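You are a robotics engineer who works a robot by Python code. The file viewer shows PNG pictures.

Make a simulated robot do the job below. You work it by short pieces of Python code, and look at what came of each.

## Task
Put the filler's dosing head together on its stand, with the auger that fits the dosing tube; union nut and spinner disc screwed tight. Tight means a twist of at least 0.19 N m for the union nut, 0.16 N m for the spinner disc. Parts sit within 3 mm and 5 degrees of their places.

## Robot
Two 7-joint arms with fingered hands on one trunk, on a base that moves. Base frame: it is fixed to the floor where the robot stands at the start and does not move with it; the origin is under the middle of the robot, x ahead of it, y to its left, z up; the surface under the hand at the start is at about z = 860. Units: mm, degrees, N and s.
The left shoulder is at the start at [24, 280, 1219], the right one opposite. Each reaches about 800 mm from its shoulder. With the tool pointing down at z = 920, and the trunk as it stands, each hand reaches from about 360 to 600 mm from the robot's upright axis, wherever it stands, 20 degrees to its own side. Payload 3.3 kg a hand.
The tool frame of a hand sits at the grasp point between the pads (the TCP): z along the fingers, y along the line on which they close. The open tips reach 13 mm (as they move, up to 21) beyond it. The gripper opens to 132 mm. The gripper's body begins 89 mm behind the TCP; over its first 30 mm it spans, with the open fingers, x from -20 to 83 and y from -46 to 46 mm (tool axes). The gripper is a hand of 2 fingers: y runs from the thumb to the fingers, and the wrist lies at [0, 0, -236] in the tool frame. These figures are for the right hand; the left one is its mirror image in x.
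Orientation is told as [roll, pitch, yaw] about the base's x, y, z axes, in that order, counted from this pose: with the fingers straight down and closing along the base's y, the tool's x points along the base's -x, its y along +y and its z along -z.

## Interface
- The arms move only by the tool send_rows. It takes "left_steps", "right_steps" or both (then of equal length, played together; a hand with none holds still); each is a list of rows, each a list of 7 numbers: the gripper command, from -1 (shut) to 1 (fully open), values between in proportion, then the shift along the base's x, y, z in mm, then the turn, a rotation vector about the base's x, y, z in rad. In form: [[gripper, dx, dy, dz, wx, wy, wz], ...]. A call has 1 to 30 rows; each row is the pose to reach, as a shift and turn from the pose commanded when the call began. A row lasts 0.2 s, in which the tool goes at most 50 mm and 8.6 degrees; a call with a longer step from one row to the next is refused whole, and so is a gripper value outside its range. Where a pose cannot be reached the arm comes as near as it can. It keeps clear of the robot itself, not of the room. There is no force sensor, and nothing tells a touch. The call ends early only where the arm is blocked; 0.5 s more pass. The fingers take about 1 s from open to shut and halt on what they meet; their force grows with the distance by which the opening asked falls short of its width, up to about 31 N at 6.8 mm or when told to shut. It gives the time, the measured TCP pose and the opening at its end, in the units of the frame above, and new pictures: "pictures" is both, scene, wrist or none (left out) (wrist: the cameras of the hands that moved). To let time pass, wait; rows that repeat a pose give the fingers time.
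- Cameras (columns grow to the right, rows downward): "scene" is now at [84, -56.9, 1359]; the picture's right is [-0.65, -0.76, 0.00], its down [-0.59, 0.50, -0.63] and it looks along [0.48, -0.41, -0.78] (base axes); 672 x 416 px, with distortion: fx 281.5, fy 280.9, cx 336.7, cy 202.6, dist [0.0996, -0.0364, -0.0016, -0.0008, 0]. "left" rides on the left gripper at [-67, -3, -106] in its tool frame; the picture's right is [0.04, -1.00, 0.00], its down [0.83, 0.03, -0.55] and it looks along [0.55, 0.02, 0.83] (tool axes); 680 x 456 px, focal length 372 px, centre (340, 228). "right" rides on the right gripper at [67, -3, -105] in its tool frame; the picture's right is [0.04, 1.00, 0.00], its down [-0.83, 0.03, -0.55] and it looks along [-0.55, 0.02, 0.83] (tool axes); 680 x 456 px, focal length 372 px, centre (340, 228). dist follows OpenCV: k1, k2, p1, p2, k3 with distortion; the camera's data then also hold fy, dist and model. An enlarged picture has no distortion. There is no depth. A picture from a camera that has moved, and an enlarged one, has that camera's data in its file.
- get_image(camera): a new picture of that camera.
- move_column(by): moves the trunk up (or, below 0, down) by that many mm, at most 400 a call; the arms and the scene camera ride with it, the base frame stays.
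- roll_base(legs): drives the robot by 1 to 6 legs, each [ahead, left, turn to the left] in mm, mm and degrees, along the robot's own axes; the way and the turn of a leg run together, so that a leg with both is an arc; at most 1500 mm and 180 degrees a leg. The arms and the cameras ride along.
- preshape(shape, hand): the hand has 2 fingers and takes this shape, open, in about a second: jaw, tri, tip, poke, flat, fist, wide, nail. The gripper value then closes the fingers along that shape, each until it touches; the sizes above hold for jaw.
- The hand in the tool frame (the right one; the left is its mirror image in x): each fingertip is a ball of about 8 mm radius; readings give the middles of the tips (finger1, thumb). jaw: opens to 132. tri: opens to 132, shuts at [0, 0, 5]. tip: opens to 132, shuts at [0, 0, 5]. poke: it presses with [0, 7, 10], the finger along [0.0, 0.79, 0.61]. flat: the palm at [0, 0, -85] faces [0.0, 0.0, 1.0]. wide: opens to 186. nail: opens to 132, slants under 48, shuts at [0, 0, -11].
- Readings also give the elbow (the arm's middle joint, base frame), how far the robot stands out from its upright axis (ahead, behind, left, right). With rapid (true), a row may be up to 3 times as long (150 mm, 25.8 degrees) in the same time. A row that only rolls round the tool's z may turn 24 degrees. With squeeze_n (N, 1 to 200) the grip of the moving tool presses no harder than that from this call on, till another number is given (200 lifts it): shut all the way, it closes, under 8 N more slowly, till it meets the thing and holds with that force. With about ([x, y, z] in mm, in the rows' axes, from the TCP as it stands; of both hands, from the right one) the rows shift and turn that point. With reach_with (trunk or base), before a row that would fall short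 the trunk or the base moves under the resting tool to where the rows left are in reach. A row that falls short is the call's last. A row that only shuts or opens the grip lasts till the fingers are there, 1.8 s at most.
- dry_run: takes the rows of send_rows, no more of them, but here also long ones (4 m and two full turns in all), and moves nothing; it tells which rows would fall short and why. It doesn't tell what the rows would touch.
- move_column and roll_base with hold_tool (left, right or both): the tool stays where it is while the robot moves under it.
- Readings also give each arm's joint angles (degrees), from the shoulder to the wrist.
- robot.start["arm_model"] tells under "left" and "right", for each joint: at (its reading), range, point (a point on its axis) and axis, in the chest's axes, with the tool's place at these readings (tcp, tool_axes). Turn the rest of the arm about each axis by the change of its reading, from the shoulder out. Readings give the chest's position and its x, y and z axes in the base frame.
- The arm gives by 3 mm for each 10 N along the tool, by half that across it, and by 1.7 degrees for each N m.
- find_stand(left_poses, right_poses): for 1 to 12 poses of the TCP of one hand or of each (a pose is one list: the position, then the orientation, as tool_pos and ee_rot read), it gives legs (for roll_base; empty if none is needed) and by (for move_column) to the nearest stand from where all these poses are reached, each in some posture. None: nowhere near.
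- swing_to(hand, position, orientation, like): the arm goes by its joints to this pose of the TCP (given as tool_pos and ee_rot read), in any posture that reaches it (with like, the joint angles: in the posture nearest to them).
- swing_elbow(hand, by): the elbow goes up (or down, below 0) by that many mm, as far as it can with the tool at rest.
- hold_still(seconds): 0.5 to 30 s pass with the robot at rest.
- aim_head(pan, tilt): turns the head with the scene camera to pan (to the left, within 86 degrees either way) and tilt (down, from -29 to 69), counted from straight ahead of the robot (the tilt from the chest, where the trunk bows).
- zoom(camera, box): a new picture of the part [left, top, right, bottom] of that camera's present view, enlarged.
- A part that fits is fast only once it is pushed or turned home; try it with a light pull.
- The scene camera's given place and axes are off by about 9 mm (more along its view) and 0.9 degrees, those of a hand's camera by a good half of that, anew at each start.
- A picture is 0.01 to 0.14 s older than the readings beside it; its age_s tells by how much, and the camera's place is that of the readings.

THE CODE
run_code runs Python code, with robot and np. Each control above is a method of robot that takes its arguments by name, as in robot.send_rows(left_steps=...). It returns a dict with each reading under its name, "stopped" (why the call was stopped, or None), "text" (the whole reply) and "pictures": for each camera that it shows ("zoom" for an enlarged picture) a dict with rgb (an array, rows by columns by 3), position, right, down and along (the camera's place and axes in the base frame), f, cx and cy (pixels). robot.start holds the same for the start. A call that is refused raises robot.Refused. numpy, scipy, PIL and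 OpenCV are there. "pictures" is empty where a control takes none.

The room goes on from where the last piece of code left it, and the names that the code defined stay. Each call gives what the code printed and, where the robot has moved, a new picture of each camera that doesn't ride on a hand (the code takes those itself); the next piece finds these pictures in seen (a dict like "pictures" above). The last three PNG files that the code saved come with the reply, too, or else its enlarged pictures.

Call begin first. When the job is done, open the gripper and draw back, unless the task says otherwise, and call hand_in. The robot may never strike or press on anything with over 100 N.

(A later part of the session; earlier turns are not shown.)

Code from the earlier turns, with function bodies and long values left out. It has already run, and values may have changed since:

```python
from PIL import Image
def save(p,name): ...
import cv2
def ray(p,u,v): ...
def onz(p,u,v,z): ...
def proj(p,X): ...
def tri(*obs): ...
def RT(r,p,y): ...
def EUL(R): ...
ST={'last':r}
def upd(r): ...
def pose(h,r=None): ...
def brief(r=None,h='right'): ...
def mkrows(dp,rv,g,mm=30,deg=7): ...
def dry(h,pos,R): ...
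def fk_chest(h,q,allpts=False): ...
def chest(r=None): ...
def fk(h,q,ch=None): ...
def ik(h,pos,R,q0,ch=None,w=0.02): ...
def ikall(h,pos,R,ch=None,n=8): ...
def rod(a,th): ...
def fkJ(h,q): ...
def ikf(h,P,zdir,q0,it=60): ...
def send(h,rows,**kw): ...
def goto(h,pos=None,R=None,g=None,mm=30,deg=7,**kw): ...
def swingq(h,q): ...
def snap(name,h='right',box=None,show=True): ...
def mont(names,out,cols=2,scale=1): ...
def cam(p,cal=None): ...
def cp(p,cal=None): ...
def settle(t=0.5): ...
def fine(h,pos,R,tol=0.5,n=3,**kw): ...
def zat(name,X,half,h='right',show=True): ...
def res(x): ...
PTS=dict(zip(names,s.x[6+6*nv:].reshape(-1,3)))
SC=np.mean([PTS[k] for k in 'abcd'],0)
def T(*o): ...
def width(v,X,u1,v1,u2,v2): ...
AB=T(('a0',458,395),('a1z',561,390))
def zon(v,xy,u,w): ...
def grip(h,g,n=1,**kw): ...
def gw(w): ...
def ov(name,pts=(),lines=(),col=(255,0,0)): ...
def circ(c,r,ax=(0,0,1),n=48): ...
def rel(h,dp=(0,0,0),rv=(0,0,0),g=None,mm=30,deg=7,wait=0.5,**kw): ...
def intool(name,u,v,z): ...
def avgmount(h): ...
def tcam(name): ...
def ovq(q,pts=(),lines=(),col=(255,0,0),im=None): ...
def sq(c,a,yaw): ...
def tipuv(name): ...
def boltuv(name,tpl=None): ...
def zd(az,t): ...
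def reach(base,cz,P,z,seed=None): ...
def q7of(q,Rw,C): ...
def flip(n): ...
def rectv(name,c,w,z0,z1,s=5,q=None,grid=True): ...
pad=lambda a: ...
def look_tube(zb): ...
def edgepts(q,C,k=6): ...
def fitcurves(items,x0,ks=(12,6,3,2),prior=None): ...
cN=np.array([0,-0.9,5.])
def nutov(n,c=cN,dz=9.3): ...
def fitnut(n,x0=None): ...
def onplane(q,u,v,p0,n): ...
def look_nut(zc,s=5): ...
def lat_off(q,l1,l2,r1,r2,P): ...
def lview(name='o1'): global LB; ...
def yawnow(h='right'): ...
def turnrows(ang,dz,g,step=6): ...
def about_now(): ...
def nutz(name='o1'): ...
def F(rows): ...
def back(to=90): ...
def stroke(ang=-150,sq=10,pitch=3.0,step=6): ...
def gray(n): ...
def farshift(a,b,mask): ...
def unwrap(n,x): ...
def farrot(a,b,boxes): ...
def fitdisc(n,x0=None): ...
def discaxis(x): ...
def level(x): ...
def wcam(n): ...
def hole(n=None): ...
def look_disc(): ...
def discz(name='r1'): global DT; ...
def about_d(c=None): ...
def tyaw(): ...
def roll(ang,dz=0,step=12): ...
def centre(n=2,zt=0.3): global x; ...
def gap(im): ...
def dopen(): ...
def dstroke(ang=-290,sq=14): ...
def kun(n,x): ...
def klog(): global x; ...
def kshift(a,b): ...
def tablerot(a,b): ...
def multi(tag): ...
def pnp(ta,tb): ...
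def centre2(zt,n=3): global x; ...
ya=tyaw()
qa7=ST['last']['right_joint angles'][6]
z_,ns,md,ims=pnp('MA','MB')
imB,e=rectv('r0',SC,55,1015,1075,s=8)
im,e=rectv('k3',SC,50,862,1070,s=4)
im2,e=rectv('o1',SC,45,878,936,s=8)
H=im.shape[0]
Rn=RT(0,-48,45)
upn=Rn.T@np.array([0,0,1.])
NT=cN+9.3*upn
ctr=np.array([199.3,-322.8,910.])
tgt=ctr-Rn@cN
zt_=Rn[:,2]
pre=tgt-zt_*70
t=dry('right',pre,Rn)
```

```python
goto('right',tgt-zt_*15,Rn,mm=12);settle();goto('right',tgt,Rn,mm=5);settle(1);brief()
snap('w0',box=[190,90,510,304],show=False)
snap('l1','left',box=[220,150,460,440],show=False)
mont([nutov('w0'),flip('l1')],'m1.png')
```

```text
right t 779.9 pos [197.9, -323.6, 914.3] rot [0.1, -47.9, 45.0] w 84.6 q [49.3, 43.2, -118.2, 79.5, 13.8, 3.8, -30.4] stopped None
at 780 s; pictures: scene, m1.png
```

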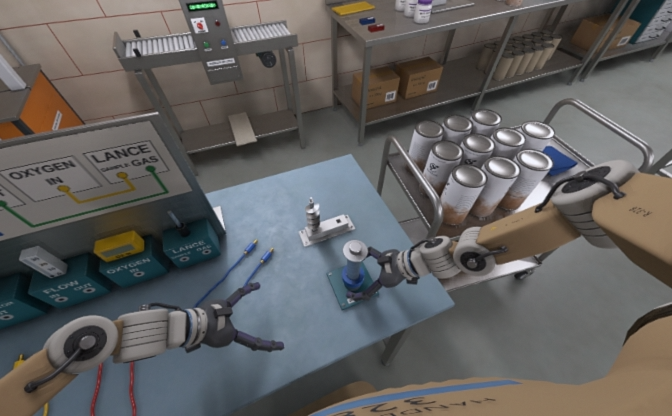

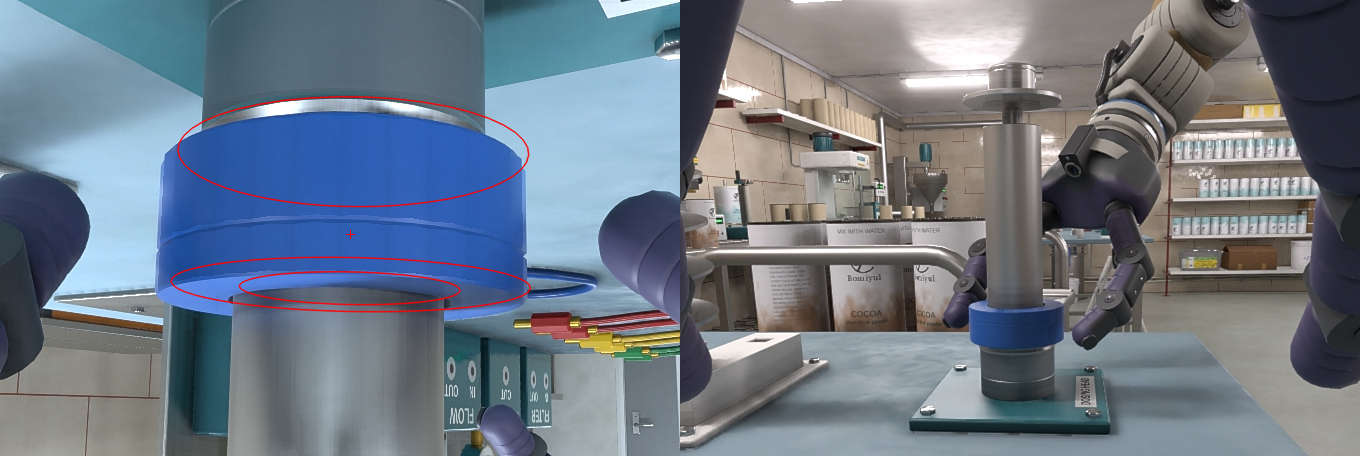

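```python
hz=np.r_[zt_[:2],0]/np.linalg.norm(zt_[:2])
rel('right',Rn@np.array([0,-1.3,0])-1.5*hz+[0,0,1.5],mm=1.5)
grip('right',gw(66));grip('right',-1,squeeze_n=6);grip('right',-1,n=3,squeeze_n=22);settle();brief()
def nun(n):
    q=tcam(n);th=np.radians(np.arange(-45,45,0.2));e1=np.cross([0,1,0],upn);e1*=np.sign(e1[0]);hs=np.arange(2,-23,-0.2)
    # centre from the blue silhouette
    f=q['rgb'].astype(float);m=((f[...,2]-f[...,1])/(f.sum(2)+20)>0.13)&(f[...,2]>f[...,0]*1.8)
    v=int(proj(q,NT-10*upn)[1]);c_=np.where(m[v-30:v-10].mean(0)>0.8)[0]
    X=NT+hs[:,None,None]*upn+28.5*(np.cos(th)[None,:,None]*e1+np.sin(th)[None,:,None]*np.array([0,1.,0]))
    uv=proj(q,X).astype(np.float32);im=cv2.remap(np.ascontiguousarray(q['rgb']).astype(np.float32),uv[...,0],uv[...,1],cv2.INTER_CUBIC)
    g=im.mean(2);g=g-cv2.GaussianBlur(g,(0,0),12);return np.clip(128+g*14,0,255).astype(np.uint8),(c_.min(),c_.max())
NB=[250,110,460,251];NL=[];Y0=yawnow()
def nlog():
    i=len(NL);snap('N%d'%i,box=NB,show=False);NL.append(nun('N%d'%i))
nlog()
for i in range(1,7):
    send('right',F(turnrows(-2.5,0,-1,1.25)),about=about_now());settle();nlog()
    print(i,'lag',round(yawnow()-Y0+2.5*i,2),ST['last']['right_gripper_width'],NL[-1][1])
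Image.fromarray(np.vstack([k[0] for k in NL])).resize((900,1400)).save('m1.png');mont(['N0','N6'],'m2.png')
```

```text
right t 784.8 pos [198.0, -324.6, 915.1] rot [0.0, -47.8, 44.8] w 51.4 q [49.6, 43.6, -118.2, 79.7, 13.6, 4.0, -30.4] stopped None
1 lag 0.83 51.9 (np.int64(6), np.int64(655))
2 lag 1.5 51.5 (np.int64(11), np.int64(647))
3 lag 1.53 51.8 (np.int64(6), np.int64(648))
4 lag 1.63 51.4 (np.int64(43), np.int64(643))
5 lag 1.47 50.7 (np.int64(42), np.int64(639))
6 lag 2.07 50.7 (np.int64(47), np.int64(642))
at 792 s; pictures: scene, m1.png, m2.png
```

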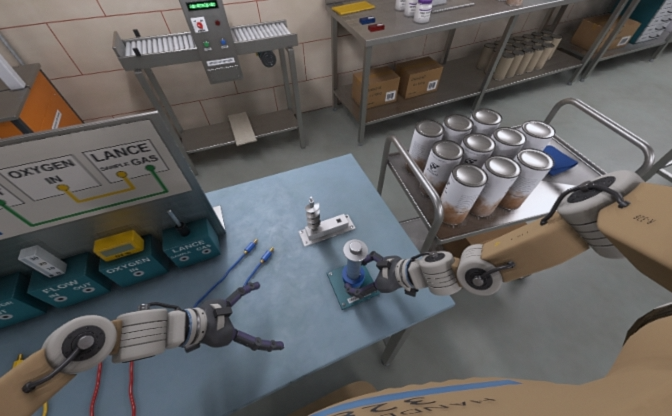

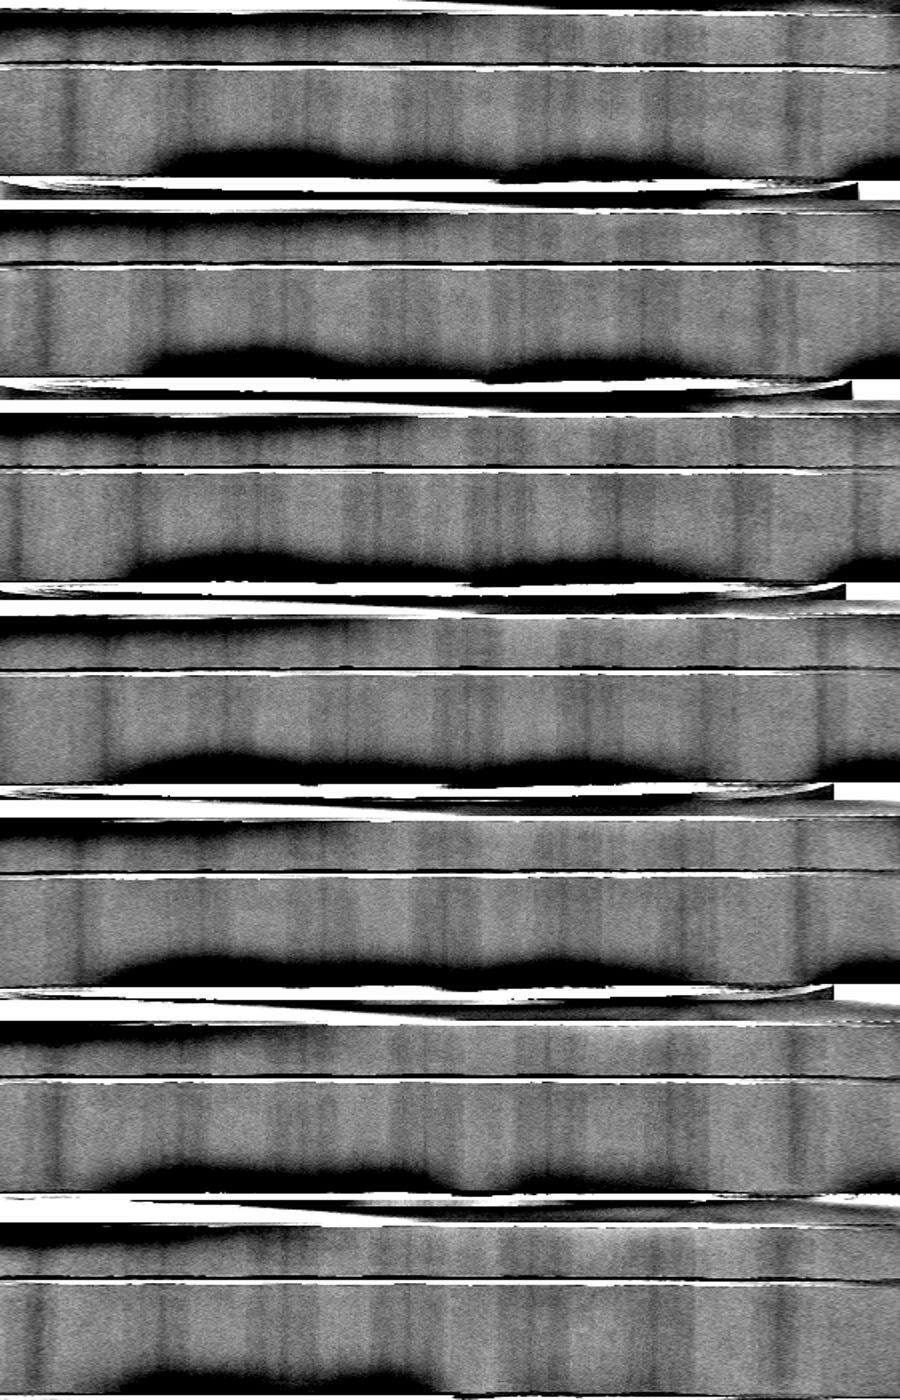

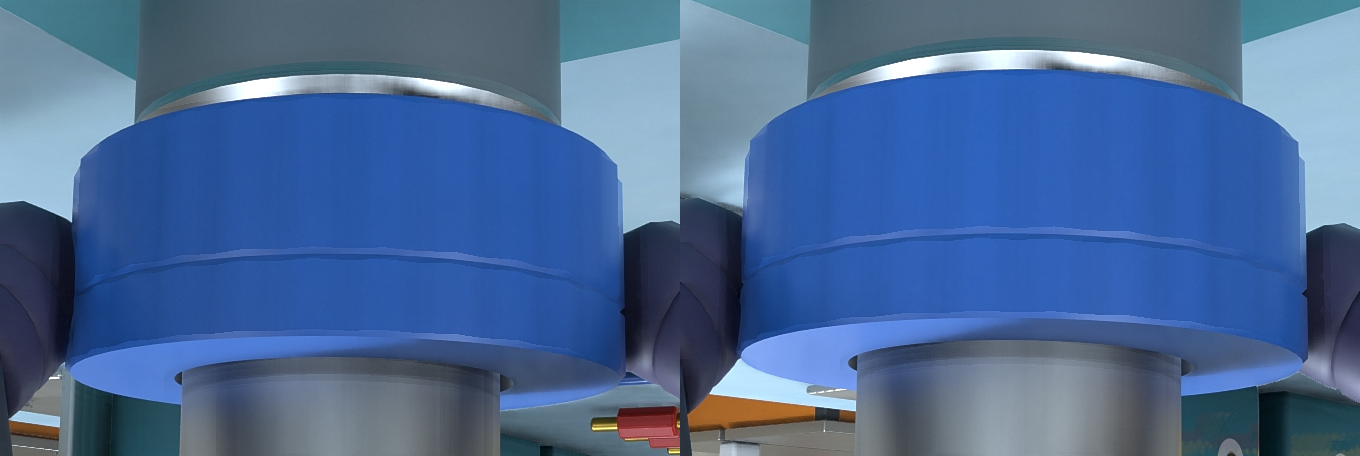

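```python
ya=yawnow();grip('right',gw(62));settle();print('spring',yawnow()-ya);grip('right',gw(90));settle()
z_=pose('right')[1][:,2]
rel('right',-z_*90,mm=15,wait=0);rel('right',(0,0,170),mm=25);brief()
goto('right',(150,-400,1200),RT(0,-15,10),g=1.0);brief()
zat('k3',(199,-323,965),125,h='left',show=False);im,e=rectv('k3',SC,50,862,1070,s=4);Image.fromarray(im).save('m1.png')
goto('left',(225,-50,1080),RT(0,45,85),mm=25);goto('left',(230,90,1200),RT(0,20,45),mm=25);settle(2);brief(h='left')
snap('fin');snap('fs','scene',box=[200,170,440,320])
```

```text
spring -2.002226182784373
right t 799.8 pos [137.3, -358.0, 1145.2] rot [-0.2, -47.9, 30.0] w 88.3 q [71.4, 83.7, -109.1, 140.6, -11.2, -25.3, -18.3] stopped None
right t 801.5 pos [151.2, -398.0, 1201.7] rot [0.2, -15.2, 10.0] w 131.7 q [112.5, 53.3, -105.9, 133.8, -74.2, -1.7, 57.7] stopped None
left t 807.1 pos [230.4, 85.7, 1200.6] rot [0.1, 20.5, 45.0] w 131.9 q [93.0, 43.7, -84.1, 110.4, -84.7, 21.6, -53.5] stopped None
at 807 s; pictures: scene, m1.png, fin.png, fs.png
```

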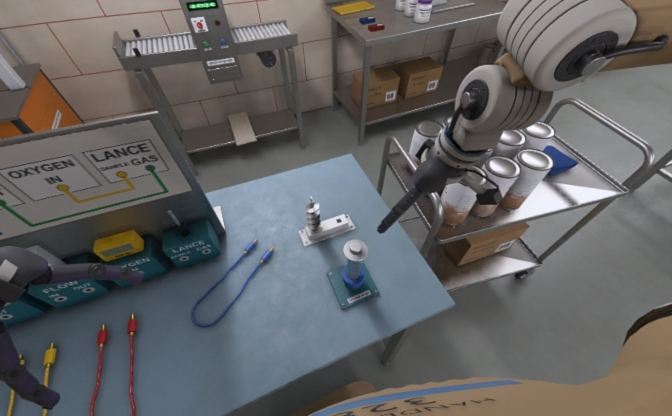

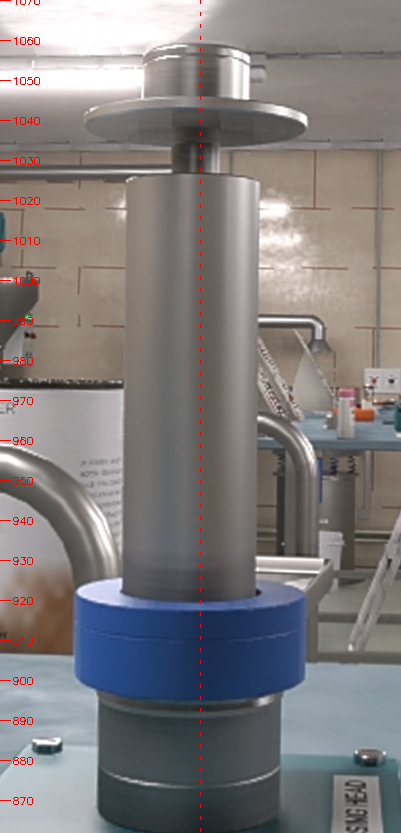

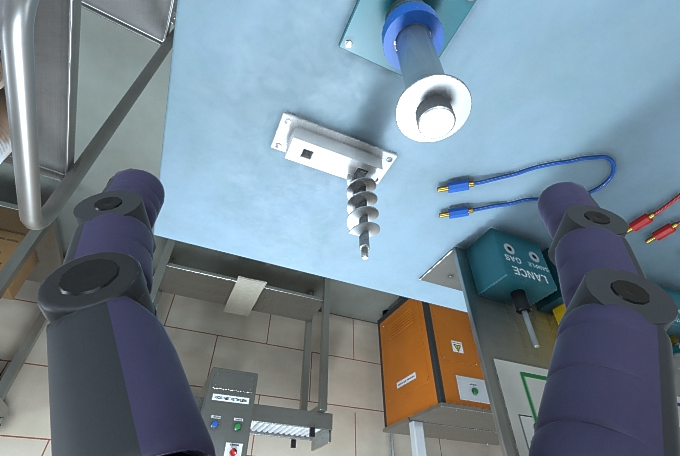

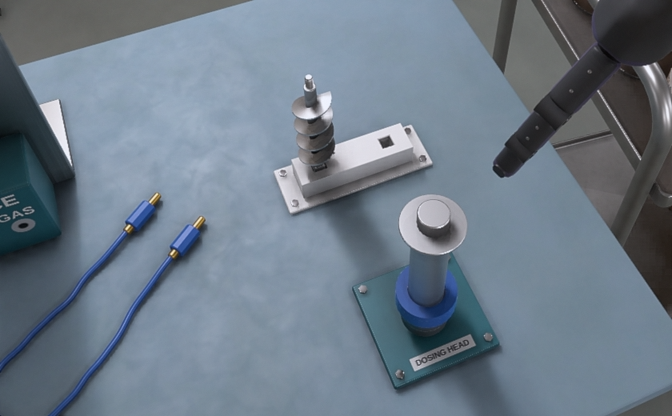

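```python
zat('fz',(199,-323,985),95)
q=cp('fz')
x,rr=fitcurves([(q,lambda x:circ(x[:3],12.5)),(q,lambda x:circ(x[:3]-[0,0,17.2],28.15))],np.array([199,-323,1056.5]),ks=(14,8,4,2));print('disc',x)
print('bolt D',onz(cp('fin'),349,44,869.5),PTS['D'])
print('spare auger tip',onz(cp('fin'),365,256,1037.6),AB[0])
Image.fromarray(ov('fz',[x],[circ(x,12.5),circ(x-[0,0,17.2],28.15),circ(np.r_[SC[:2],919.5],28.6)])).save('fz.png')
```

```text
disc [ 198.87 -322.7  1053.55]
bolt D [ 232.14 -377.65  869.5 ] [ 233.94 -378.17  869.48]
spare auger tip [ 386.   -324.51 1037.6 ] [ 393.31 -324.59 1037.65]
at 807 s; pictures: fz.png
```

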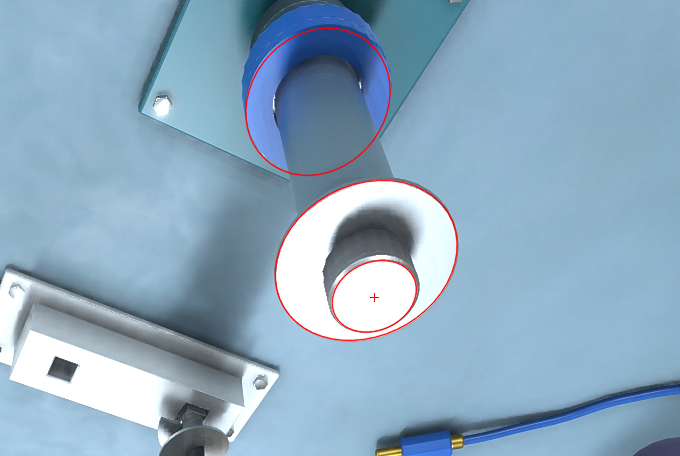

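Request:
hand_in()

```text
Handed in.
```

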